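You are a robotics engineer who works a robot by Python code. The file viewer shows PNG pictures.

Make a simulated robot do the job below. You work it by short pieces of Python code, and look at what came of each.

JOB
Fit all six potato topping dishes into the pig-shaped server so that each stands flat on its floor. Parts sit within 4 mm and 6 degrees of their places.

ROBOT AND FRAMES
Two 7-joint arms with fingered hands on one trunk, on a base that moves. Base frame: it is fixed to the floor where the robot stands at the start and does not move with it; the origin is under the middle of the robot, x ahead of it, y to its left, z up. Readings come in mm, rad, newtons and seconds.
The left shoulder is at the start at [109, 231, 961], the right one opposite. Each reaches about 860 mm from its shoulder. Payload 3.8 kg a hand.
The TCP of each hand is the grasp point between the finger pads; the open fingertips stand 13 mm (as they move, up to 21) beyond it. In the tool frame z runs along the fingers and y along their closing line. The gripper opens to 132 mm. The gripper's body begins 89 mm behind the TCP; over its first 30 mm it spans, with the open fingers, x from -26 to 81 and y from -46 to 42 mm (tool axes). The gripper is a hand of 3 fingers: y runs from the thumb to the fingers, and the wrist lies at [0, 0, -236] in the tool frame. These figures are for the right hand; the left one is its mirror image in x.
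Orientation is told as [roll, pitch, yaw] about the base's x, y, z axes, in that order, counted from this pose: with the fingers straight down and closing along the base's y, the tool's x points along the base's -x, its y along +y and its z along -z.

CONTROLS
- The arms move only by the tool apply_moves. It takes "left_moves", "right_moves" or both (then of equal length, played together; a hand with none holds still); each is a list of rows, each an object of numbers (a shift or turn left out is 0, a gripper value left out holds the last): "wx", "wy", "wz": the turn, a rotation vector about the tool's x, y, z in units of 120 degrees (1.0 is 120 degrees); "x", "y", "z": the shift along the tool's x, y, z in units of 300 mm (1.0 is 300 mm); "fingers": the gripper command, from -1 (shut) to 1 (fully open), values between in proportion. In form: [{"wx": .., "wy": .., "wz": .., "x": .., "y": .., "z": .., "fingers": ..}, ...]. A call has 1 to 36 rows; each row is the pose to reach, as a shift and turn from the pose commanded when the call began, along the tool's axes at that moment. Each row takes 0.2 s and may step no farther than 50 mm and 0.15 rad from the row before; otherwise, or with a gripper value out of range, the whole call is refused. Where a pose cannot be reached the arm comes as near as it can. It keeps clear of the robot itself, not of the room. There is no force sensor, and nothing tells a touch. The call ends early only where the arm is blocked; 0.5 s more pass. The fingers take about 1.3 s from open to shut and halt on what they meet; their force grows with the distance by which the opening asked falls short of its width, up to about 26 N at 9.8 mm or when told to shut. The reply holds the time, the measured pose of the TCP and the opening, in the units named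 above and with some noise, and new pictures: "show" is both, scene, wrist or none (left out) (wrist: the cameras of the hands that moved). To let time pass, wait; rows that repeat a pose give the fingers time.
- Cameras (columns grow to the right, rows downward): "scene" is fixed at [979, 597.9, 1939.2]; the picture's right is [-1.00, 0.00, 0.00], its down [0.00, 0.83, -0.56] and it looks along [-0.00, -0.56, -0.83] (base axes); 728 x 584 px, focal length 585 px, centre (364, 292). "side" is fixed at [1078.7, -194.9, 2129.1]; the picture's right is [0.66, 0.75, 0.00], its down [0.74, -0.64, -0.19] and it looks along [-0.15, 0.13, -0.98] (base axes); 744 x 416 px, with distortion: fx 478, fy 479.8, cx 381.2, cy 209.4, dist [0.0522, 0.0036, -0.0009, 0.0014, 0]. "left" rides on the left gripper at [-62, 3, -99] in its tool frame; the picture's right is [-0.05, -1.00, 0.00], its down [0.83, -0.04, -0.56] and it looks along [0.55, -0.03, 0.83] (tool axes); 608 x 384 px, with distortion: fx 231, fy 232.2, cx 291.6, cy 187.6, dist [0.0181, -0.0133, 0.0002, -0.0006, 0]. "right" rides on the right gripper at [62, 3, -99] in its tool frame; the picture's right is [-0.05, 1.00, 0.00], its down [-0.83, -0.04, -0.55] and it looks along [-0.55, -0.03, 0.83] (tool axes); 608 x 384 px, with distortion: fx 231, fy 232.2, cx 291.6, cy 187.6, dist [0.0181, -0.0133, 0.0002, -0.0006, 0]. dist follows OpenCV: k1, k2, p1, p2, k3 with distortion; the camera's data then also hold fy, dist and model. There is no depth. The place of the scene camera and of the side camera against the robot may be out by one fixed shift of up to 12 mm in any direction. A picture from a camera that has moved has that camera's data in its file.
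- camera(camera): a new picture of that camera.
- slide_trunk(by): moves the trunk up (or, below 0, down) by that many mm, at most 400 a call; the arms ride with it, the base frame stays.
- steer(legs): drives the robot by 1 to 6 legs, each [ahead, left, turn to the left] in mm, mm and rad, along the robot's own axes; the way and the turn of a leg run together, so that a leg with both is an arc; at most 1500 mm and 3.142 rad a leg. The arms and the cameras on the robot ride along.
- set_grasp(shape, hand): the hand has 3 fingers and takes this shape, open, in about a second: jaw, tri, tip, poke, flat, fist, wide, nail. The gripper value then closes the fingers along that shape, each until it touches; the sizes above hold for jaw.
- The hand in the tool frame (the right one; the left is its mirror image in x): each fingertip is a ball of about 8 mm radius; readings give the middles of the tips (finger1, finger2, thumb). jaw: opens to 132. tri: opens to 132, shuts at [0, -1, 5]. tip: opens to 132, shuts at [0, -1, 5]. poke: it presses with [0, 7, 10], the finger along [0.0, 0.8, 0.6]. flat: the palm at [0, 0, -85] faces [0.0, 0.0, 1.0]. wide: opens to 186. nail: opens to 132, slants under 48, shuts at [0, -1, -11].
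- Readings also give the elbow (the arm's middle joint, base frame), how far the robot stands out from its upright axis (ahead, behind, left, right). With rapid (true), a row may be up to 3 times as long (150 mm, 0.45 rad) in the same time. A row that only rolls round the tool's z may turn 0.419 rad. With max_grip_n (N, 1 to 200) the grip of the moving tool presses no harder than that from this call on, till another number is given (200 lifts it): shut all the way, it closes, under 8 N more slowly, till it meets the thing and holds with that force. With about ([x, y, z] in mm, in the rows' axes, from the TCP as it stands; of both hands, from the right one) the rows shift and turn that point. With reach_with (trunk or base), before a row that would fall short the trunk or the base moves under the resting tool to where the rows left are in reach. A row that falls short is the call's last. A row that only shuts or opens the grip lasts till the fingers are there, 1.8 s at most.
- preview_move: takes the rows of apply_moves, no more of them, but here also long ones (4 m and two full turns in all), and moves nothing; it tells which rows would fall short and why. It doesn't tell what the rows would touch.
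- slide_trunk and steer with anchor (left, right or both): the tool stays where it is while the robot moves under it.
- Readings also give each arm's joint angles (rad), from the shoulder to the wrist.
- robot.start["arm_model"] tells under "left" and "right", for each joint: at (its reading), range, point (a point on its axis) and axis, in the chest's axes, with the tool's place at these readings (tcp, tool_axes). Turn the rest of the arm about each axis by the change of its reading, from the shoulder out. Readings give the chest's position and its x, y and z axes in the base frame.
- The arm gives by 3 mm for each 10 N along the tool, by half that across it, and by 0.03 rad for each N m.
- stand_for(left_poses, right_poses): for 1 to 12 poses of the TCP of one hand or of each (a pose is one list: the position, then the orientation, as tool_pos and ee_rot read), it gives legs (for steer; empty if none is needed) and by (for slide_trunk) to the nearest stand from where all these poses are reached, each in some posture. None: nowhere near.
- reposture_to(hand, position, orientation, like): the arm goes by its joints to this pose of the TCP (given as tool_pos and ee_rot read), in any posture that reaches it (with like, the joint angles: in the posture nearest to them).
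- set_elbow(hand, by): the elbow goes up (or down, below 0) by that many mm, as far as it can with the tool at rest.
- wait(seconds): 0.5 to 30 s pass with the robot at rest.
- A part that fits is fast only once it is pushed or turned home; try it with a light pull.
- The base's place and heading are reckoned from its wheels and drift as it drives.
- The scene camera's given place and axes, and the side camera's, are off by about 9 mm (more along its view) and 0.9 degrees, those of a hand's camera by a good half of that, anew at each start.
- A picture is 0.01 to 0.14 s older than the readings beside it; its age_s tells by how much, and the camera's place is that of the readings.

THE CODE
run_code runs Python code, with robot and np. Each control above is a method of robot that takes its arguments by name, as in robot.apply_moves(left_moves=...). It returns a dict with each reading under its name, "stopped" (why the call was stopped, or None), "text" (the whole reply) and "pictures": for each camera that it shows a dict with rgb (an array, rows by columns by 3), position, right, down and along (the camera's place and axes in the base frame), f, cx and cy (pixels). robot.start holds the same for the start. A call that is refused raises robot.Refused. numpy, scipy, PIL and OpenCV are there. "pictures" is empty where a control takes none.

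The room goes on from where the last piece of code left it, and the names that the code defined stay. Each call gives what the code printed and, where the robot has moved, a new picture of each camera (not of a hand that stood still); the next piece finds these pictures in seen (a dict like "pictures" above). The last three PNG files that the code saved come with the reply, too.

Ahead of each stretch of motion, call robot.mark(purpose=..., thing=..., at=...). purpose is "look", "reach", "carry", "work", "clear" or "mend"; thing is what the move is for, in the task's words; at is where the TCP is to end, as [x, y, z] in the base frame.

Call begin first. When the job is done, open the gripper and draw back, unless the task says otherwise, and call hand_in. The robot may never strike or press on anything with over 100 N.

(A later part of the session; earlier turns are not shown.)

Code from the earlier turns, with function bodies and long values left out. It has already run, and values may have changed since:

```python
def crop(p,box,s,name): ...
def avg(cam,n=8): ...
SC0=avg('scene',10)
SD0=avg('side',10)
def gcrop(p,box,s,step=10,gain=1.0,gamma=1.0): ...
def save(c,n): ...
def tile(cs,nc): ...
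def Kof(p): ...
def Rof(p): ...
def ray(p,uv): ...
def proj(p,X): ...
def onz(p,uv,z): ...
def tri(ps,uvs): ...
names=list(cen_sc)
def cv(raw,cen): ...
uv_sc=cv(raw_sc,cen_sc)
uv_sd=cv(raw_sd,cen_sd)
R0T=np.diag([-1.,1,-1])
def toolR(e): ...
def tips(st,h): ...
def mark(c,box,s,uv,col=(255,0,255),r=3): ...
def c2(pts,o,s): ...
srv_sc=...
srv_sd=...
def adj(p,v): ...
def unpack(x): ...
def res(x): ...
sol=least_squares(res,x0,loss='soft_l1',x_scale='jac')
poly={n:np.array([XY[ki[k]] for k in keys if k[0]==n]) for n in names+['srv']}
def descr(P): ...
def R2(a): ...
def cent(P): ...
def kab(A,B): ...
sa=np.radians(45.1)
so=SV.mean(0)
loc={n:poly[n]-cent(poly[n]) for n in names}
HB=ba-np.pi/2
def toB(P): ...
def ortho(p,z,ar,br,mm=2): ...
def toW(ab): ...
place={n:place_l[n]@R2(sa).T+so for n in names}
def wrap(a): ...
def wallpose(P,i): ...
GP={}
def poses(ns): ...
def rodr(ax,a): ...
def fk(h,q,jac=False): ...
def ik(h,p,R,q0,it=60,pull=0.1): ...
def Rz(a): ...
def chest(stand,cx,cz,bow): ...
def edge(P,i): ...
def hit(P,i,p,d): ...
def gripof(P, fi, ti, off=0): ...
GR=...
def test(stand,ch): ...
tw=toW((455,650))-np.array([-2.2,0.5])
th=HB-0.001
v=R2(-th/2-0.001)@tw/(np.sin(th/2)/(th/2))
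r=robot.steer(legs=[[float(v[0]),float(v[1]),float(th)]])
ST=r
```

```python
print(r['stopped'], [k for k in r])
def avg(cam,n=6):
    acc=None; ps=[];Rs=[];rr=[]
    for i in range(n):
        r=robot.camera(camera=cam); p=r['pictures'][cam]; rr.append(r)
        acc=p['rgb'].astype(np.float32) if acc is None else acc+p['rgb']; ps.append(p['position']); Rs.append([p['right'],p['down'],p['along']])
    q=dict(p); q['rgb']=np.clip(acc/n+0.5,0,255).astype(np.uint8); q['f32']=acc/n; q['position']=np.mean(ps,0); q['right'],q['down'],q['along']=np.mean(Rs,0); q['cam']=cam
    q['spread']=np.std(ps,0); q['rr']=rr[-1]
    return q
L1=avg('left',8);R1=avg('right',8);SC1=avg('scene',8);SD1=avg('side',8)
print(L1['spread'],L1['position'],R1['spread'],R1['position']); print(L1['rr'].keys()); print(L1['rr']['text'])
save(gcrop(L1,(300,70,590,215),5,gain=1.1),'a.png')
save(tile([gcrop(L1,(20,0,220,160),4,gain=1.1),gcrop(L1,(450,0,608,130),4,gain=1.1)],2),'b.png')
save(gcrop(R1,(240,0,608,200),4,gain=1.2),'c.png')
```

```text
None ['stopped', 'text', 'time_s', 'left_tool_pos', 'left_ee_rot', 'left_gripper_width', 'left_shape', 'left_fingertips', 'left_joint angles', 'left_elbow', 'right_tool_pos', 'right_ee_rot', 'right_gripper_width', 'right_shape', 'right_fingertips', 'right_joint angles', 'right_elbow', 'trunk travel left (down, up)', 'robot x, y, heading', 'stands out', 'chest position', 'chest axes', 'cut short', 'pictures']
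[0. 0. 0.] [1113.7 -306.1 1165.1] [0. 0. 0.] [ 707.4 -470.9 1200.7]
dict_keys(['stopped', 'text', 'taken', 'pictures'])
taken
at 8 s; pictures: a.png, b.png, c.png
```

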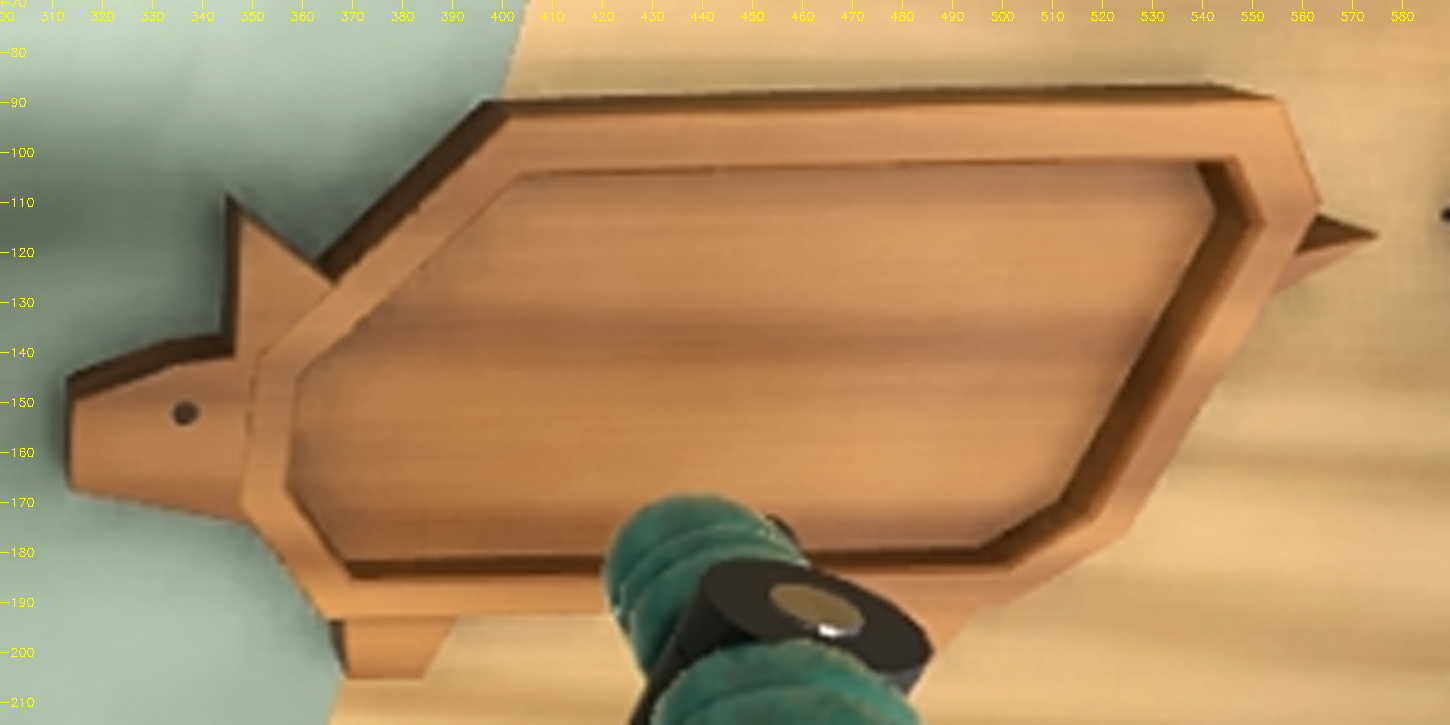

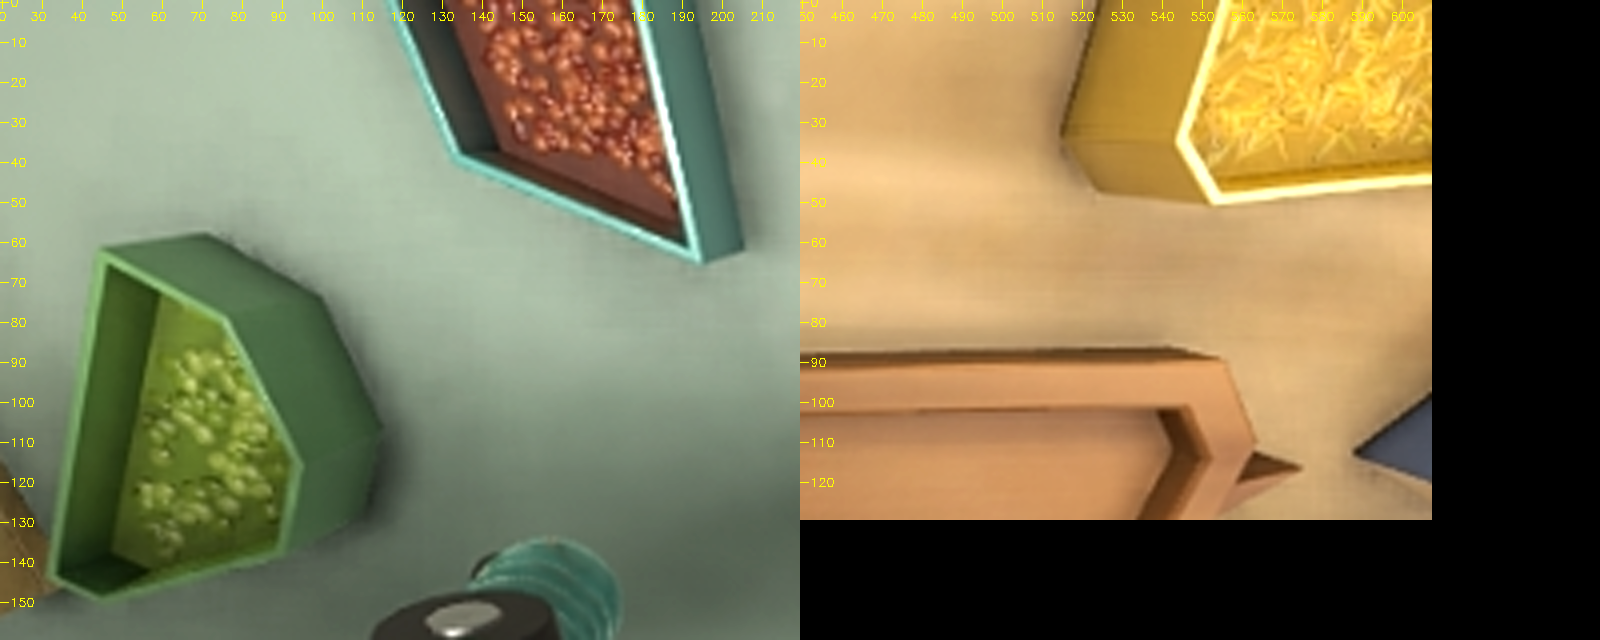

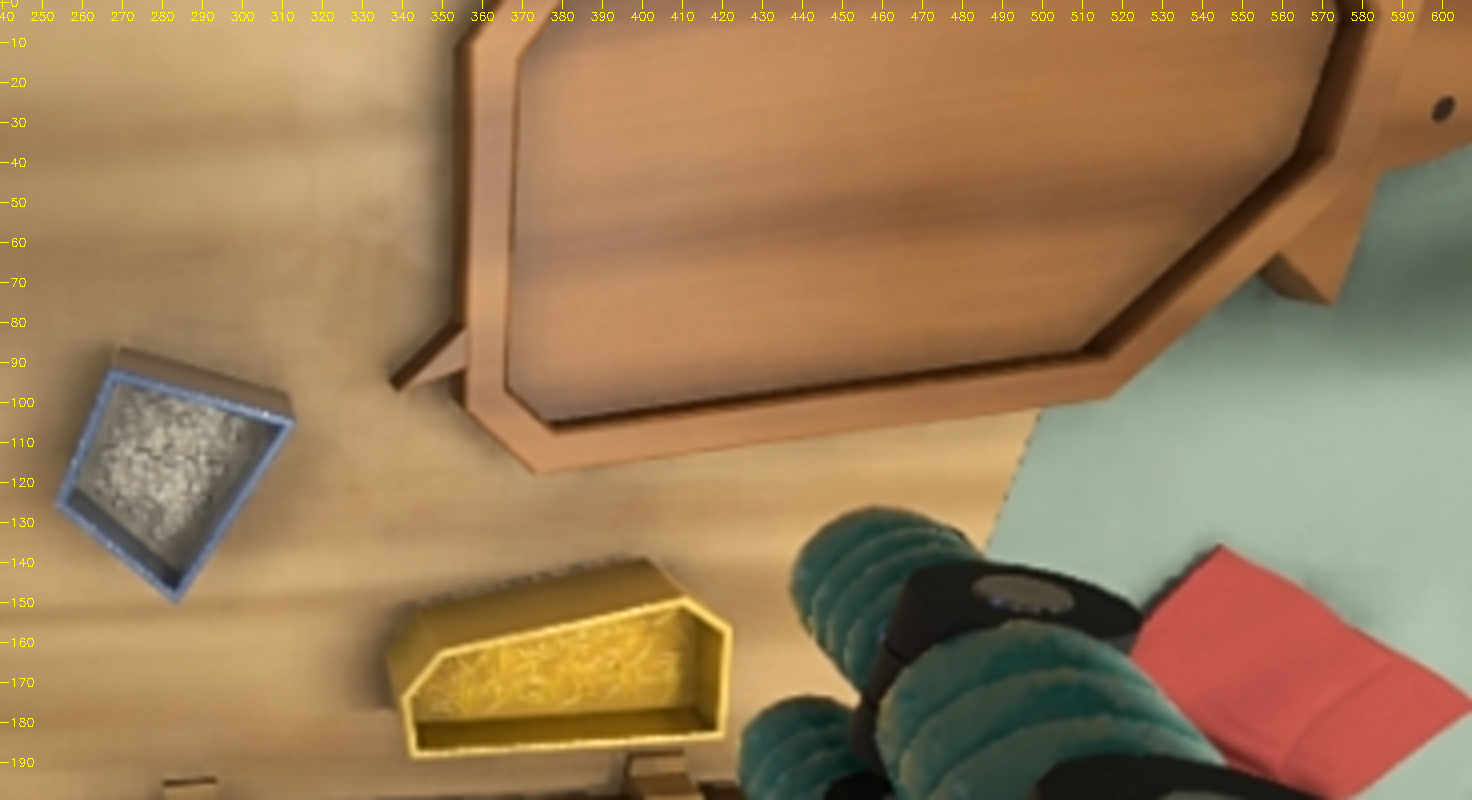

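```python
src='''
import numpy as np, cv2
from scipy.special import erf
from scipy.ndimage import map_coordinates
B={}; PRI={}; VIEWS={}; GRP={}
def rv(v): return cv2.Rodrigues(np.asarray(v,float))[0]
def blk(k,val,sig,mean=None):
    B[k]=np.array(val,float); PRI[k]=(np.array(val if mean is None else mean,float),np.ones(len(B[k]))*np.array(sig,float))
def camof(vid,Bv=None):
    Bv=Bv or B; p=VIEWS[vid]; c=p['cam']; R=p['R0']; v=Bv['cam:'+c]
    if c in('left','right'):
        w=Bv['vp:'+vid]; pos=p['position']+R.T@v[:3]+w[:3]; R=rv(v[3:6])@R@rv(w[3:]).T
    else:
        pos=p['position']+v[:3]; R=R@rv(v[3:6]).T
    return pos,R,p
def prj(cam,X):
    pos,R,p=cam; c=(np.atleast_2d(X)-pos)@R.T; z=np.maximum(c[:,2],1.)
    x=c[:,0]/z; y=c[:,1]/z; k1,k2,p1,p2,k3=p.get('dist',np.zeros(5)); r2=np.minimum(x*x+y*y,3.5)
    a=1+k1*r2+k2*r2**2
    return np.c_[p['f']*(x*a+2*p1*x*y+p2*(r2+2*x*x))+p['cx']-.5,p.get('fy',p['f'])*(y*a+p1*(r2+2*y*y)+2*p2*x*y)+p['cy']-.5]
def aspic(vid):
    pos,R,p=camof(vid); q=dict(p); q['position']=pos; q['right'],q['down'],q['along']=R; q['cx']=p['cx']-.5;q['cy']=p['cy']-.5; return q
def offs(P,d):
    e=np.roll(P,-1,0)-P; e/=np.linalg.norm(e,axis=1)[:,None]; n=np.c_[-e[:,1],e[:,0]]; m=np.roll(n,1,0)
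    return P+d*(n+m)/(1+np.sum(n*m,1))[:,None]
# glob: zt,H,t,hs,hf,w
def poseof(st,Bv=None):
    Bv=Bv or B; v=Bv['pose:'+st]; g=Bv['glob']; z=g[0]+v[2]+(g[4] if st.endswith('in') else 0)
    return np.array([v[0],v[1],z]),rv([v[3],v[4],0])@rv([0,0,v[5]])
def verts(st,Bv=None):
    Bv=Bv or B; n=st[:3]; g=Bv['glob']; P=Bv['shape:'+n].reshape(-1,2); t,R=poseof(st,Bv); f=lambda Q,z:np.c_[Q,np.full(len(Q),z)]@R.T+t
    if n=='srv':
        I=P[:8]; O=offs(I,g[5]); return {'it':f(I,g[3]),'if':f(I,g[4]),'ot':f(O,g[3]),'ob':f(O,0),'xt':f(P[8:],g[3]),'xb':f(P[8:],0)}
    return {'ot':f(P,g[1]),'it':f(offs(P,-g[2]),g[1]),'ob':f(P,0)}
def deps(vid,st):
    c=VIEWS[vid]['cam']; d=['cam:'+c]+(['vp:'+vid] if c in('left','right') else [])
    return d+(['pose:'+st,'shape:'+st[:3],'glob'] if st else [])
def addpts(vid,st,lst,sig):
    ks=[l[0] for l in lst]; uv=np.array([l[1] for l in lst])
    def f(Bv):
        V=verts(st,Bv); return ((prj(camof(vid,Bv),np.array([V[a][i] for a,i in ks]))-uv)/sig).ravel()
    GRP[('pt',vid,st)]=(deps(vid,st),f)
def addanch(vid,X,uv,sig):
    X=np.array(X);uv=np.array(uv)
    GRP[('an',vid,'')]=(deps(vid,None),lambda Bv:((prj(camof(vid,Bv),X)-uv)/sig).ravel())
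def solve(free=None,it=8,groups=None,verbose=False):
    gs={k:g for k,g in GRP.items() if groups is None or groups(k)}
    used={d for g in gs.values() for d in g[0]}
    ks=[k for k in B if k in used and (free is None or free(k))]; o={};N=0
    for k in ks: o[k]=N; N+=len(B[k])
    for _ in range(it):
        A=np.zeros((N,N));b=np.zeros(N)
        for k in ks:
            m,s=PRI[k]; i=np.arange(o[k],o[k]+len(m)); A[i,i]+=1/s**2; b[i]+=(B[k]-m)/s**2
        for key,(ds,f) in gs.items():
            ds=[d for d in ds if d in o]
            if not ds: continue
            r=f(B); w=1/(1+(r/1.5)**2); J=[];ix=[]
            for d in ds:
                for j in range(len(B[d])):
                    B2=dict(B); v=B[d].copy(); v[j]+=1e-4; B2[d]=v; J.append((f(B2)-r)/1e-4); ix.append(o[d]+j)
            J=np.array(J).T; A[np.ix_(ix,ix)]+=J.T@(J*w[:,None]); b[ix]+=J.T@(w*r)
        dx=-np.linalg.solve(A,b)
        for k in ks: B[k]=B[k]+dx[o[k]:o[k]+len(B[k])]
        if np.abs(dx).max()<0.01: break
    C=np.sqrt(np.diag(np.linalg.inv(A)))
    return {k:C[o[k]:o[k]+len(B[k])] for k in ks}
def report(sel=None):
    for k,(ds,f) in GRP.items():
        if sel is None or sel(k):
            r=f(B); print(k,len(r),'med %.2f rms %.2f'%(np.median(abs(r)),np.sqrt(np.mean(r**2))))
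'''
exec(src)
def addview(vid,p,cam,st=None):
    p=dict(p); p['cam']=cam; p['R0']=Rof(p); p['st']=st; VIEWS[vid]=p
    if cam in('left','right'): blk('vp:'+vid,np.zeros(6),[.3]*3+[.0015]*3)
for c in('left','right'): blk('cam:'+c,np.zeros(6),[4]*3+[.007]*3)
blk('cam:scene',sol.x[0:6],[15]*3+[.02]*3); blk('cam:side',sol.x[6:12],[15]*3+[.02]*3)
blk('glob',[862.5,35.5,3,16,4.5,12],[10,3,1,3,3,3])
for n in names:
    blk('shape:'+n,loc[n].ravel(),2.); blk('pose:'+n+'0',[*cent(poly[n]),0,0,0,0],[50,50,.2,.001,.001,.3])
blk('shape:srv',((poly['srv']-so)@R2(sa)).ravel(),2.); blk('pose:srv0',[*so,0,0,0,sa],[50,50,.01,.0005,.0005,.3])
addview('sc0',SC0,'scene');addview('sd0',SD0,'side');addview('sc1',SC1,'scene',ST);addview('sd1',SD1,'side',ST);addview('L1',L1,'left',ST);addview('R1',R1,'right',ST)
sk=lambda i:('it',i) if i<8 else ('xt',i-8)
for n in names:
    addpts('sc0',n+'0',[(('ot',i),u) for i,u in enumerate(uv_sc[n])],.7); addpts('sd0',n+'0',[(('ot',i),u) for i,u in enumerate(uv_sd[n])],.7)
addpts('sc0','srv0',[(sk(i),u) for i,u in enumerate(srv_sc)],.7); addpts('sd0','srv0',[(sk(i),u) for i,u in enumerate(srv_sd)],.7)
def PL(d,o,s,off=(0,0)): return [(k,c2(np.array(u)-off,o,s)) for k,u in d.items()]
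addpts('L1','srv0',PL({('it',7):(522,173),('it',0):(1237,158),('it',1):(1267,222),('it',2):(1095,515),('it',3):(1012,567),('it',4):(350,578),('it',5):(286,488),('it',6):(297,372),('xt',0):(185,412),('xt',1):(242,212),('xt',2):(73,398),('xt',3):(68,490),('xt',4):(345,678),('xt',5):(425,678),('if',0):(1197,163),('if',1):(1215,215),('if',2):(1058,497),('if',3):(985,547),('ot',7):(510,118),('ot',0):(1280,100),('ob',7):(483,100),('xb',1):(228,193),('xb',2):(67,377)},(300,70),5),.5)
addpts('L1','grn0',PL({('ot',0):(100,247),('ot',1):(230,315),('ot',2):(305,465),('ot',3):(287,555),('ot',4):(100,602),('ot',5):(48,578),('ob',0):(207,234),('ob',1):(322,297),('ob',2):(385,428)},(20,0),4),.5)
addpts('L1','tea0',PL({('ot',3):(453,158),('ot',2):(700,265),('ob',2):(746,250)},(20,0),4),.5)
addpts('L1','yel0',PL({('ot',5):(1175,140),('ot',4):(1210,207),('ob',5):(1060,135),('ob',4):(1100,192)},(450,0),4,(800,0)),.5)
addpts('L1','blu0',PL({('ob',3):(1352,452)},(450,0),4,(800,0)),.5)
addpts('R1','blu0',PL({('ot',0):(176,605),('ot',1):(55,503),('ot',2):(112,370),('ot',3):(297,418),('ob',2):(118,347)},(240,0),4),.5)
addpts('R1','yel0',PL({('ot',0):(724,738),('ot',1):(411,758),('ot',2):(402,694),('ot',3):(438,652),('ot',4):(686,596),('ot',5):(732,628),('ob',4):(645,558)},(240,0),4),.5)
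addpts('R1','srv0',PL({('it',0):(553,434),('it',1):(505,387),('it',2):(517,60),('it',7):(1108,355),('it',6):(1333,155),('xt',0):(1443,108),('xt',1):(1335,303),('ot',0):(537,474),('ot',7):(1110,398)},(240,0),4),.5)
sg=solve(it=25); report()
np.set_printoptions(precision=3)
for k in B:
    if not k.startswith('shape'): print(k,B[k])
cs=[]
for vid,h,box,s in [('sc1','left',(280,150,380,230),6),('sc1','right',(425,55,525,135),6),('sd1','left',(290,300,390,380),6),('sd1','right',(120,255,220,335),6),('L1','left',(110,110,210,210),5),('L1','left',(400,140,500,240),5),('R1','right',(80,140,180,240),5),('R1','right',(400,110,500,210),5)]:
    c=gcrop(VIEWS[vid],box,s,gain=1.6,gamma=.8); mark(c,box,s,prj(camof(vid),tips(ST,h))); cs.append(c)
save(tile(cs[:4],2),'a.png'); save(tile(cs[4:],2),'b.png')
```

```text
('pt', 'sc0', 'yel0') 12 med 0.38 rms 0.43
('pt', 'sd0', 'yel0') 12 med 0.28 rms 0.46
('pt', 'sc0', 'blu0') 8 med 0.31 rms 0.33
('pt', 'sd0', 'blu0') 8 med 0.25 rms 0.30
('pt', 'sc0', 'tea0') 8 med 0.33 rms 0.58
('pt', 'sd0', 'tea0') 8 med 0.12 rms 0.28
('pt', 'sc0', 'grn0') 12 med 0.48 rms 0.88
('pt', 'sd0', 'grn0') 12 med 0.32 rms 0.45
('pt', 'sc0', 'wht0') 8 med 0.19 rms 0.19
('pt', 'sd0', 'wht0') 8 med 0.15 rms 0.25
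('pt', 'sc0', 'red0') 8 med 0.11 rms 0.17
('pt', 'sd0', 'red0') 8 med 0.14 rms 0.37
('pt', 'sc0', 'srv0') 32 med 0.25 rms 0.48
('pt', 'sd0', 'srv0') 32 med 0.25 rms 0.37
('pt', 'L1', 'srv0') 46 med 0.38 rms 1.44
('pt', 'L1', 'grn0') 18 med 0.31 rms 0.54
('pt', 'L1', 'tea0') 6 med 0.40 rms 0.52
('pt', 'L1', 'yel0') 8 med 0.32 rms 0.73
('pt', 'L1', 'blu0') 2 med 0.67 rms 0.88
('pt', 'R1', 'blu0') 10 med 0.29 rms 0.52
('pt', 'R1', 'yel0') 14 med 0.31 rms 0.54
('pt', 'R1', 'srv0') 18 med 0.39 rms 0.53
cam:left [-2.914  2.959 -5.264  0.003  0.003 -0.001]
cam:right [-2.151 -2.531  6.316 -0.004  0.004 -0.003]
cam:scene [-3.328  3.436 -0.357 -0.007 -0.013  0.007]
cam:side [-7.339  6.081 -6.472  0.003  0.011  0.003]
glob [865.394  36.345   3.     16.715   5.163  12.771]
pose:yel0 [ 913.755 -523.901    0.053   -0.       0.       0.011]
pose:blu0 [ 752.014 -554.202   -0.028   -0.       0.       0.013]
pose:tea0 [1217.749 -223.776   -0.014   -0.       0.      -0.002]
pose:grn0 [1251.244  -59.372    0.       0.       0.       0.002]
pose:wht0 [1364.312  208.218    0.004    0.      -0.       0.008]
pose:red0 [1468.347  326.859    0.002   -0.       0.       0.008]
pose:srv0 [ 870.188 -357.379   -0.      -0.       0.       0.794]
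vp:L1 [ 0.014  0.01   0.034  0.     0.    -0.   ]
vp:R1 [-0.005 -0.014 -0.037  0.     0.    -0.   ]
at 8 s; pictures: a.png, b.png
```

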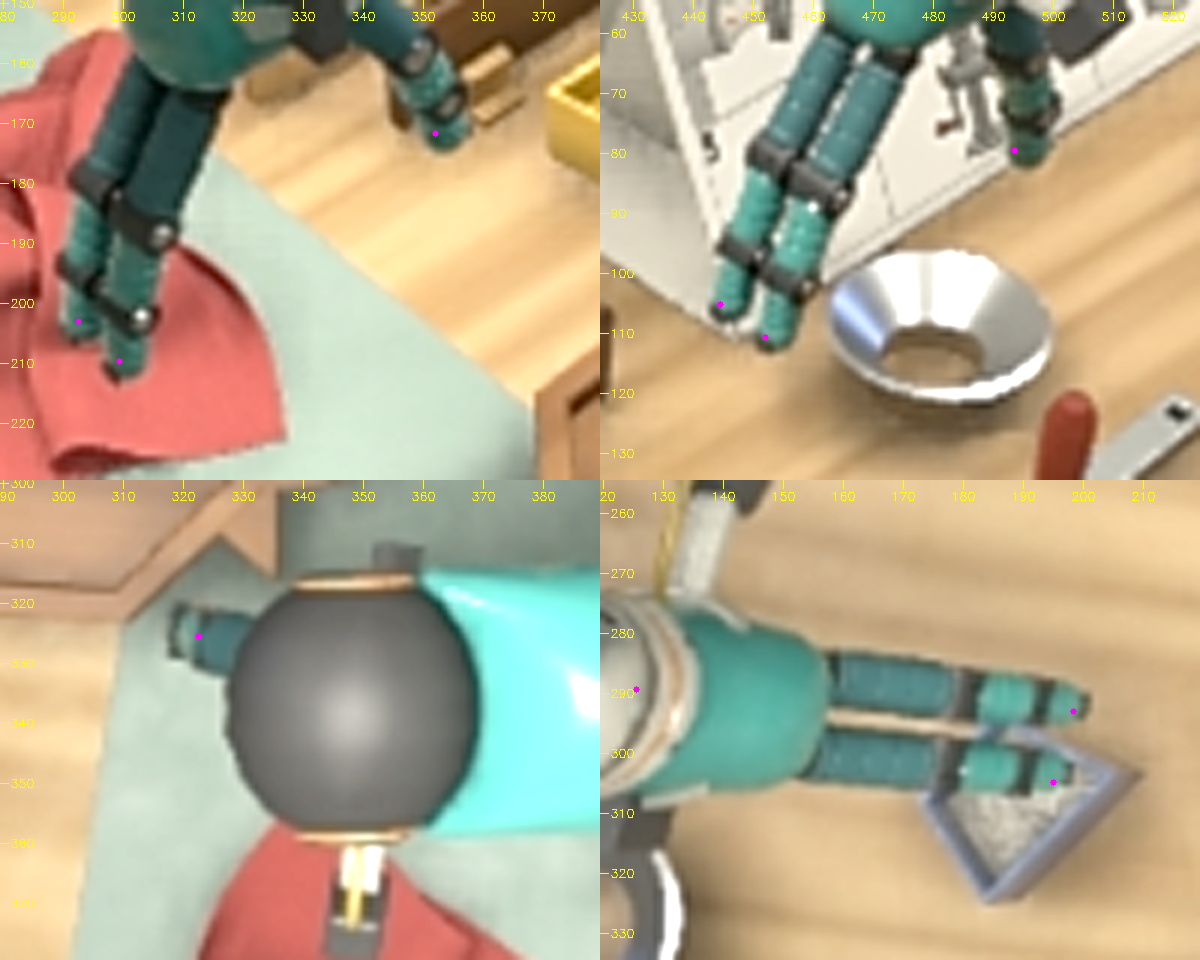

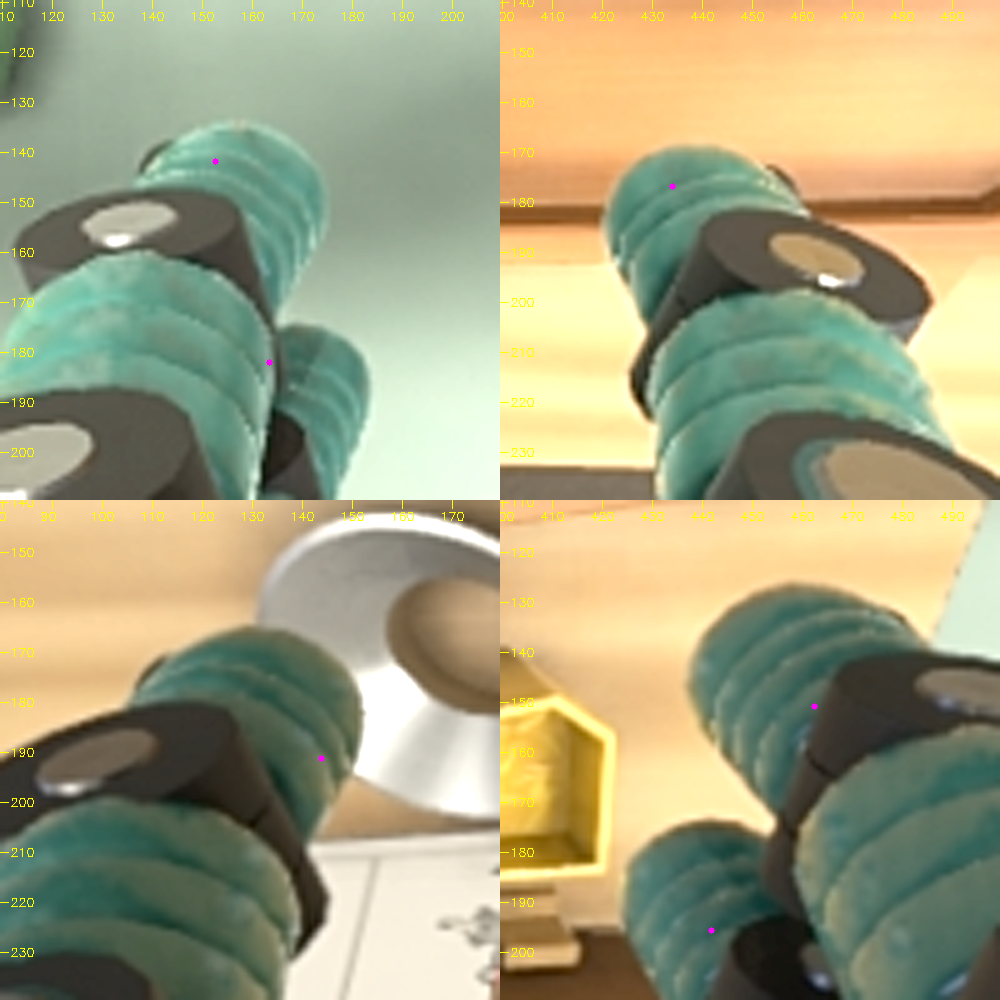

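```python
blk('tipr',[8.,8.],.7)
def addball(vid,h,st,conts,sig=.8):
    T=tips(st,h); p=VIEWS[vid]; rs=[]
    for i,uv in conts:
        n=cv2.undistortPointsIter((np.array(uv)+.5).reshape(-1,1,2),Kof(p),p['dist'],None,None,(3,50,1e-9)).reshape(-1,2)
        n=np.c_[n,np.ones(len(n))]; rs.append((i,n/np.linalg.norm(n,axis=1)[:,None]))
    def f(Bv):
        pos,R,_=camof(vid,Bv); o=[]
        for i,n in rs:
            c=R@(T[i]-pos); o+=list((np.linalg.norm(np.cross(n,c),axis=1)-Bv['tipr'][int(i==2)])/sig)
        return np.array(o)
    GRP[('ball',vid,'')]=(deps(vid,None)+['tipr'],f)
addball('L1','left',ST,[(0,c2([(185,138),(210,126),(240,122),(270,127),(300,145),(320,175),(327,205)],(110,110),5)),(1,c2([(290,325),(320,328),(350,345),(367,375),(370,400)],(110,110),5)),(2,c2(np.array([(604,232),(610,200),(630,172),(660,152),(695,146),(730,151),(760,166)])-[500,0],(400,140),5))])
addball('R1','right',ST,[(2,c2(np.array([(175,657),(205,637),(250,627),(295,638),(335,665),(357,700),(361,730)])-[0,500],(80,140),5)),(0,c2(np.array([(688,675),(700,635),(735,603),(790,584),(840,590),(880,610)])-500,(400,110),5)),(1,c2(np.array([(623,900),(635,860),(665,830),(705,821),(750,828)])-500,(400,110),5))])
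TL=tips(ST,'left');TR=tips(ST,'right')
addanch('sc1',[*TL,*TR],[*c2([(79,322),(122,360),(445,130)],(280,150),6),*c2(np.array([(772,333),(728,302),(1028,150)])-[600,0],(425,55),6)],.7)
addanch('sd1',TR[:2],c2(np.array([(1070,702),(1052,773)])-[600,480],(120,255),6),.7)
sg=solve(it=25); report(lambda k:k[0]!='pt' or k[1] in('L1','R1'))
for k in B:
    if not k.startswith('shape'): print(k,B[k],sg[k][:3])
print(GRP[('ball','L1','')][1](B),GRP[('ball','R1','')][1](B),GRP[('an','sc1','')][1](B),GRP[('pt','L1','srv0')][1](B).reshape(-1,2).round(1).tolist())
```

```text
('pt', 'L1', 'srv0') 46 med 0.40 rms 1.45
('pt', 'L1', 'grn0') 18 med 0.34 rms 0.56
('pt', 'L1', 'tea0') 6 med 0.43 rms 0.54
('pt', 'L1', 'yel0') 8 med 0.33 rms 0.70
('pt', 'L1', 'blu0') 2 med 0.59 rms 0.77
('pt', 'R1', 'blu0') 10 med 0.22 rms 0.53
('pt', 'R1', 'yel0') 14 med 0.37 rms 0.52
('pt', 'R1', 'srv0') 18 med 0.33 rms 0.58
('ball', 'L1', '') 19 med 0.17 rms 0.20
('ball', 'R1', '') 18 med 0.57 rms 0.76
('an', 'sc1', '') 12 med 0.46 rms 0.65
('an', 'sd1', '') 4 med 0.26 rms 0.49
cam:left [-5.674 -0.761 -5.919  0.005  0.001  0.002] [0.559 0.67  0.619]
cam:right [ 1.617  1.012  9.622 -0.006  0.004  0.001] [0.613 0.705 0.642]
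cam:scene [-11.786   4.723  -1.216  -0.008  -0.02    0.013] [5.013 3.292 4.803]
cam:side [-10.581   5.68   -7.337   0.003   0.005   0.006] [5.846 5.015 2.151]
glob [864.081  36.395   3.     16.629   5.221  12.749] [0.955 0.418 1.   ]
pose:yel0 [ 918.744 -524.589    0.052   -0.       0.       0.015] [1.058 1.024 0.191]
pose:blu0 [ 757.274 -555.51    -0.032   -0.       0.       0.018] [1.201 1.229 0.195]
pose:tea0 [1221.586 -223.783   -0.004   -0.       0.       0.001] [1.314 1.324 0.197]
pose:grn0 [1254.498  -59.109   -0.001    0.       0.       0.005] [1.25  1.373 0.196]
pose:wht0 [1366.574  209.552    0.005    0.      -0.       0.013] [1.834 2.126 0.199]
pose:red0 [1470.531  329.025    0.002   -0.       0.       0.013] [2.158 2.588 0.199]
pose:srv0 [ 874.463 -358.31    -0.      -0.       0.       0.798] [0.762 0.744 0.01 ]
vp:L1 [0.038 0.006 0.025 0.    0.    0.   ] [0.299 0.299 0.299]
vp:R1 [ 0.029 -0.022 -0.042  0.     0.    -0.   ] [0.299 0.299 0.299]
tipr [7.411 8.336] [0.32 0.32]
[-0.221 -0.273 -0.215 -0.059 -0.058 -0.246 -0.056  0.132  0.286  0.343  0.126  0.258  0.223 -0.165 -0.326 -0.127 -0.165 -0.056  0.165] [ 0.384  0.555  0.638  0.099 -0.235 -0.217 -0.056  0.876  0.682  0.031 -0.594 -1.113 -0.914 -1.691 -1.203 -0.01   0.512  1.124] [ 1.474 -0.384  0.965  0.069 -0.414  0.463  0.689  0.594  0.514  0.1   -0.456 -0.394] [[-0.3, -0.2], [-1.4, -0.9], [-1.6, 0.6], [-1.1, 0.7], [0.2, 0.2], [0.2, 0.7], [-0.4, -0.1], [0.3, 0.4], [-0.2, -0.3], [-0.1, 0.5], [-0.1, 1.2], [0.3, 0.1], [0.5, 0.2], [-0.3, -1.0], [-1.5, -7.8], [3.2, -2.2], [1.4, 0.0], [-0.1, -0.1], [0.3, -0.2], [1.7, 0.0], [0.6, 0.9], [0.3, 0.5], [0.4, -0.4]]
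at 8 s; pictures: none, as the robot has not moved
```

```python
src2='''
def occl(vid,X,scene,own):
    pos,R,p=camof(vid); D=pos-X; L=np.linalg.norm(D,axis=1); D=D/L[:,None]; o=np.zeros(len(X),bool)
    for st in scene:
        if st==own or st.startswith('srv'): continue
        t,Ro=poseof(st); P=offs(B['shape:'+st[:3]].reshape(-1,2),1.0); Xl=(X-t)@Ro; Dl=D@Ro
        e=np.roll(P,-1,0)-P; n=np.c_[-e[:,1],e[:,0]]/np.linalg.norm(e,axis=1)[:,None]
        N=np.r_[np.c_[n,np.zeros(len(n))],[[0,0,1],[0,0,-1]]]; d=np.r_[np.sum(n*P,1),B['glob'][1]-(1.0 if X[:,2].min()>t[2]+30 else -1),1]
        a=Dl@N.T; b=d-Xl@N.T; a=np.where(abs(a)<1e-9,1e-9,a); q=b/a
        lo=np.maximum(np.where(a<0,q,-1e9).max(1),0); hi=np.where(a>0,q,1e9).min(1); o|=lo<hi
    s=p.get('st')
    if s is not None:
      for h in('left','right'):
        Rt=toolR(s[h+'_ee_rot']); c=np.array(s[h+'_tool_pos']); sp=[]
        for i,T in enumerate(np.array(s[h+'_fingertips'])):
            sgn=1 if i<2 else -1
            for z in np.arange(0,-46,-5): sp.append((T+[0,0,z],10.5 if z>-8 else 14.5))
            a=T+[0,0,-45]; b=np.array([T[0],sgn*30,-95])
            for u in np.linspace(0,1,8): sp.append((a+(b-a)*u,16))
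        if p['cam'] not in('left','right'):
            for z in range(-100,-260,-20): sp.append((np.array([0,0,z]),55))
            sp.append((np.array([62*(1 if h=='right' else -1),0,-105]),25))
        C=np.array([c+Rt@a for a,_ in sp]); r=np.array([b for _,b in sp])
        if p['cam'] not in('left','right'):
            w=c+Rt@np.array([0,0,-236]); el=np.array(s[h+'_elbow']); sh=np.array(s['chest position'])+np.array(s['chest axes']).T@np.array([26,231*(1 if h=='left' else -1),20])
            ex=[w+(el-w)*u for u in np.linspace(0,1,12)]+[el+(sh-el)*u for u in np.linspace(0,1,12)]
            C=np.r_[C,ex]; r=np.r_[r,[58]*24]
        V=C[None]-X[:,None]; tt=np.clip(np.einsum('ijk,ik->ij',V,D),0,L[:,None]-15); dist=np.linalg.norm(V-tt[...,None]*D[:,None],axis=2)
        o|=(dist<r).any(1)
    return o
def edgelist(vid,st,scene):
    V=verts(st); pos=camof(vid)[0]; E=[]; up=poseof(st)[1][:,2]
    def facing(k,i,n):
        a,b=V[k][i],V[k][(i+1)%n]; nn=np.cross(up,b-a); nn/=np.linalg.norm(nn); return nn@(pos-(a+b)/2)/np.linalg.norm(pos-(a+b)/2)
    if st.startswith('srv'):
        for i in range(8):
            j=(i+1)%8; f=facing('it',i,8)
            E.append(('e',('it',i),('it',j),0,1))
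            if f<-.15 and not any(s.endswith('in') for s in scene): E.append(('e',('if',i),('if',j),0,1))
        for i,u0,u1 in[(7,0,1),(0,0,1),(1,.35,1),(2,0,1),(3,.28,.74),(4,0,.8),(6,.5,1)]: E.append(('e',('ot',i),('ot',(i+1)%8),u0,u1))
        for i in(2,4,6): E.append(('e',('xt',i),('xt',i+1),0,1))
    else:
        n=len(V['ot']); F=[facing('ot',i,n) for i in range(n)]
        for i in range(n):
            j=(i+1)%n; E.append(('r',('ot',i),('ot',j),0,1))
            if not st.endswith('in'):
                if F[i]>.15: E.append(('e',('ob',i),('ob',j),0,1))
                if F[i]*F[i-1]<0 and max(F[i],F[i-1])>.15: E.append(('e',('ot',i),('ob',i),0.05,1))
    return V,E
def measure(vid,st,scene,rng=2.0,sig=None):
    cam=camof(vid); p=cam[2]; img=p['f32']; V,E=edgelist(vid,st,scene); out=[]; Hh,Ww=img.shape[:2]; wr=p['cam'] in('left','right'); bl=.6*2**.5
    for kind,ka,kb,u0,u1 in E:
        a,b=V[ka[0]][ka[1]],V[kb[0]][kb[1]]; L=np.linalg.norm(b-a)
        if kind=='r':
            a2,b2=V['it'][ka[1]],V['it'][kb[1]]; d=(b-a)/L; inw=(a2-a)-((a2-a)@d)*d
            u0=(max((a2-a)@d,0)+1.5)/L; u1=(min((b2-a)@d,L)-1.5)/L
        else: u0+=2/L; u1-=2/L
        if u1<=u0: continue
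        pl=np.linalg.norm(np.diff(prj(cam,[a+(b-a)*u0,a+(b-a)*u1]),axis=0)); 
        if pl<3: continue
        ns=int(np.clip(pl/7,1,12))
        for k in range(ns):
            us=u0+(u1-u0)*(k+np.linspace(.1,.9,7))/ns; X=a+(b-a)*us[:,None]
            if ((X-cam[0])@cam[1][2]).min()<20: continue
            uv=prj(cam,X); m=uv[3]
            if uv.min()<4 or uv[:,0].max()>Ww-5 or uv[:,1].max()>Hh-5: continue
            if occl(vid,X[[0,3,6]],scene,st).any(): continue
            tg=uv[-1]-uv[0]; tg/=np.linalg.norm(tg); nn=np.array([-tg[1],tg[0]]); w=0
            if kind=='r':
                w=(prj(cam,X[3]+inw)[0]-m)@nn
                if w<0: nn=-nn; w=-w
            s=np.arange(-rng-2.5,w+rng+2.51,.25); G=uv[:,None]+s[None,:,None]*nn
            pr=np.stack([map_coordinates(img[...,c],[G[...,1],G[...,0]],order=1,mode='nearest').mean(0) for c in range(3)],1)
            best=[]; ds=np.arange(-rng,rng+.01,.1)
            if kind=='r':
                for dd in ds:
                    k_=(s>dd-2.2)&(s<dd+w+2.2); x=s[k_]; S1=.5+.5*erf((x-dd)/bl); S2=.5+.5*erf((x-dd-w)/bl); A=np.c_[1-S1,S1-S2,S2]
                    c=np.linalg.lstsq(A,pr[k_],rcond=None)[0]; e=np.mean((A@c-pr[k_])**2); v=np.mean((pr[k_]-pr[k_].mean(0))**2)
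                    con=min(np.linalg.norm(c[0]-c[1]),np.linalg.norm(c[2]-c[1])); best.append(((e+2)/(v+2),con))
                best=np.array(best); i=best[:,0].argmin()
                if i in(0,len(ds)-1) or best[i,0]>.15 or best[i,1]<10: continue
                out.append(('r',ka,kb,us[3],m+nn*(ds[i]+w/2),nn,w))
                if w>3.5 and rng<=1.5:
                    g=np.linalg.norm(pr[4:]-pr[:-4],axis=1); sm=s[2:-2]; xs=[]
                    for x0 in(ds[i],ds[i]+w):
                        k_=np.where(abs(sm-x0)<1.3)[0]; j=k_[g[k_].argmax()]
                        if j in(k_[0],k_[-1]) or g[j]<12: break
                        k2=(abs(sm-sm[j])<1.1); ww=np.maximum(g[k2]-.5*g[j],0); xs.append(ww@sm[k2]/ww.sum())
                    if len(xs)==2: out.append(('w',ka,kb,us[3],m,nn,xs[1]-xs[0]))
            else:
                g=np.linalg.norm(pr[4:]-pr[:-4],axis=1); sm=s[2:-2]
                pk=[j for j in range(1,len(g)-1) if g[j]>=g[j-1] and g[j]>g[j+1] and abs(sm[j])<=rng and g[j]>12]
                if not pk: continue
                j=max(pk,key=lambda j:g[j]*np.exp(-(sm[j]/rng)**2)); k2=(abs(sm-sm[j])<1.1); ww=np.maximum(g[k2]-.5*g[j],0)
                out.append(('e',ka,kb,us[3],m+nn*(ww@sm[k2]/ww.sum()),nn,0))
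    key=('ed',vid,st); MEAS[key]=out
    if not out: GRP.pop(key,None); return 0
    uv=np.array([o[4] for o in out]); N=np.array([o[5] for o in out]); us=np.array([o[3] for o in out])[:,None]; kd=np.array([o[0] for o in out]); W=np.array([o[6] for o in out])
    s0=sig or (.3 if wr else .45); sgm=s0*np.where(kd=='r',1,1.5)
    order=list(V); base_=dict(zip(order,np.cumsum([0]+[len(V[k]) for k in order])))
    ia=np.array([base_[o[1][0]]+o[1][1] for o in out]); ib=np.array([base_[o[2][0]]+o[2][1] for o in out]); isr=(kd!='e')[:,None]
    i2=np.array([base_['it']+o[1][1] if o[0]!='e' else 0 for o in out])
    def f(Bv):
        V=verts(st,Bv); A=np.concatenate([V[k] for k in order]); cam=camof(vid,Bv); a=A[ia]; d=A[ib]-a; X=a+d*us
        e=A[i2]-a; inw=(e-d*(np.sum(e*d,1)/np.sum(d*d,1))[:,None])*isr
        x1=np.sum((prj(cam,X)-uv)*N,1); x2=np.sum((prj(cam,X+inw)-uv)*N,1)
        return np.where(kd=='w',x2-x1-W,(x1+x2)/2)/sgm
    GRP[key]=(deps(vid,st),f); return len(out)
def overlay(vid,scene,box=None,s=2.5,gain=1.2,pts=True):
    p=VIEWS[vid]; box=box or (0,0,p['rgb'].shape[1],p['rgb'].shape[0]); c=gcrop(p,box,s,step=20,gain=gain); cam=camof(vid)
    def pl(X,col):
        Y=np.concatenate([np.linspace(X[i],X[(i+1)%len(X)],8) for i in range(len(X))])
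        if ((Y-cam[0])@cam[1][2]).min()<10: return
        cv2.polylines(c,[np.round((prj(cam,Y)-box[:2]+.5)*s*8-4).astype(np.int32)],True,col,1,cv2.LINE_AA,3)
    for st in scene:
        V=verts(st)
        for k,col in(('ot',(255,0,255)),('it',(0,255,255)),('ob',(255,255,255))):
            if k=='ob' and (st.endswith('in') or st.startswith('srv')): continue
            pl(V[k],col)
        if pts:
            for o in MEAS.get(('ed',vid,st),[]):
                if o[0]!='w': mark(c,box,s,o[4],(255,0,0),2)
    return c
'''
MEAS={}; exec(src2)
SCN={}
scene0=['srv0']+[n+'0' for n in names]
for v in('sc0','sd0','L1','R1'): SCN[v]=scene0
def remeasure(vids,rng=1.5,only=None):
    for v in vids:
        for st in SCN[v]:
            if only is None or st in only: measure(v,st,SCN[v],rng)
import time; t0=time.time()
for rng in(2,1.5):
    remeasure(SCN,rng); sg=solve(it=6)
print(time.time()-t0); report(lambda k:k[0]=='ed')
def show():
    for k in B:
        if k[:3] in('cam','glo','tip'): print(k,B[k])
    for n in names: print(n); descr(B['shape:'+n].reshape(-1,2))
    descr(B['shape:srv'].reshape(-1,2)[:8])
show()
save(overlay('L1',scene0,(0,0,608,220),2.6),'a.png'); save(overlay('R1',scene0,(240,0,608,200),4),'b.png')
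```

```text
26.6642963886261
('ed', 'sc0', 'srv0') 62 med 0.28 rms 0.43
('ed', 'sc0', 'yel0') 21 med 0.23 rms 0.29
('ed', 'sc0', 'blu0') 12 med 0.38 rms 1.10
('ed', 'sc0', 'tea0') 18 med 0.28 rms 0.78
('ed', 'sc0', 'grn0') 20 med 0.26 rms 0.64
('ed', 'sc0', 'wht0') 16 med 0.18 rms 0.31
('ed', 'sc0', 'red0') 18 med 0.20 rms 0.31
('ed', 'sd0', 'srv0') 63 med 0.57 rms 0.70
('ed', 'sd0', 'yel0') 18 med 0.21 rms 0.21
('ed', 'sd0', 'blu0') 13 med 0.33 rms 0.98
('ed', 'sd0', 'tea0') 11 med 0.38 rms 0.86
('ed', 'sd0', 'grn0') 14 med 0.14 rms 0.27
('ed', 'sd0', 'wht0') 15 med 0.24 rms 1.22
('ed', 'sd0', 'red0') 16 med 0.59 rms 1.17
('ed', 'L1', 'srv0') 90 med 0.29 rms 0.66
('ed', 'L1', 'yel0') 20 med 0.50 rms 0.58
('ed', 'L1', 'blu0') 2 med 0.92 rms 0.92
('ed', 'L1', 'tea0') 30 med 0.24 rms 0.30
('ed', 'L1', 'grn0') 39 med 0.13 rms 1.33
('ed', 'R1', 'srv0') 93 med 0.59 rms 0.88
('ed', 'R1', 'yel0') 28 med 0.19 rms 0.44
('ed', 'R1', 'blu0') 25 med 0.27 rms 0.30
cam:left [-5.565 -0.303 -5.915  0.002  0.002  0.001]
cam:right [ 1.257  0.879  9.921 -0.005  0.003  0.001]
cam:scene [-11.331   3.981  -2.025  -0.008  -0.021   0.012]
cam:side [-8.784  6.726 -8.266  0.002  0.006  0.005]
glob [863.637  37.076   2.586  16.971   4.084  12.178]
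tipr [7.462 8.309]
yel
 len [116.42   27.7    20.593  84.215  22.464  46.638] 
 ang [ 80.393  98.228 137.745 134.099 133.867 135.669] 
 dir [-138.45   139.778   97.522   51.621    5.488  -38.843] area -5793
blu
 len [52.039 45.53  58.572 71.805] 
 ang [ 80.232 105.513 101.818  72.437] 
 dir [175.07  100.583  22.401 -85.162] area -3146
tea
 len [62.005 70.946 60.398 57.605] 
 ang [ 74.787  99.553  66.678 118.983] 
 dir [-143.955  135.598   22.276  -38.742] area -3691
grn
 len [ 31.041  38.965  33.065  68.4    15.224 114.284] 
 ang [ 94.186 126.83  142.399 137.285 133.869  85.431] 
 dir [-169.429  137.4     99.799   57.084   10.954  -83.616] area -5108
wht
 len [48.423 57.994 70.068 63.205] 
 ang [ 93.634 107.268  79.04   80.058] 
 dir [-125.612  161.656   60.696  -39.246] area -3522
red
 len [57.738 59.525 37.127 49.283] 
 ang [ 99.784  60.693 114.146  85.378] 
 dir [-149.907   90.786   24.931  -69.691] area -2410
 len [ 23.912  84.522  22.926 195.25   41.158  34.457  69.35  171.582] 
 ang [135.951 134.068 138.92  131.198 126.456 144.254 136.984 132.17 ] 
 dir [ 135.929   89.997   48.916    0.114  -53.43   -89.176 -132.192  179.978] area -26029
at 8 s; pictures: a.png, b.png
```

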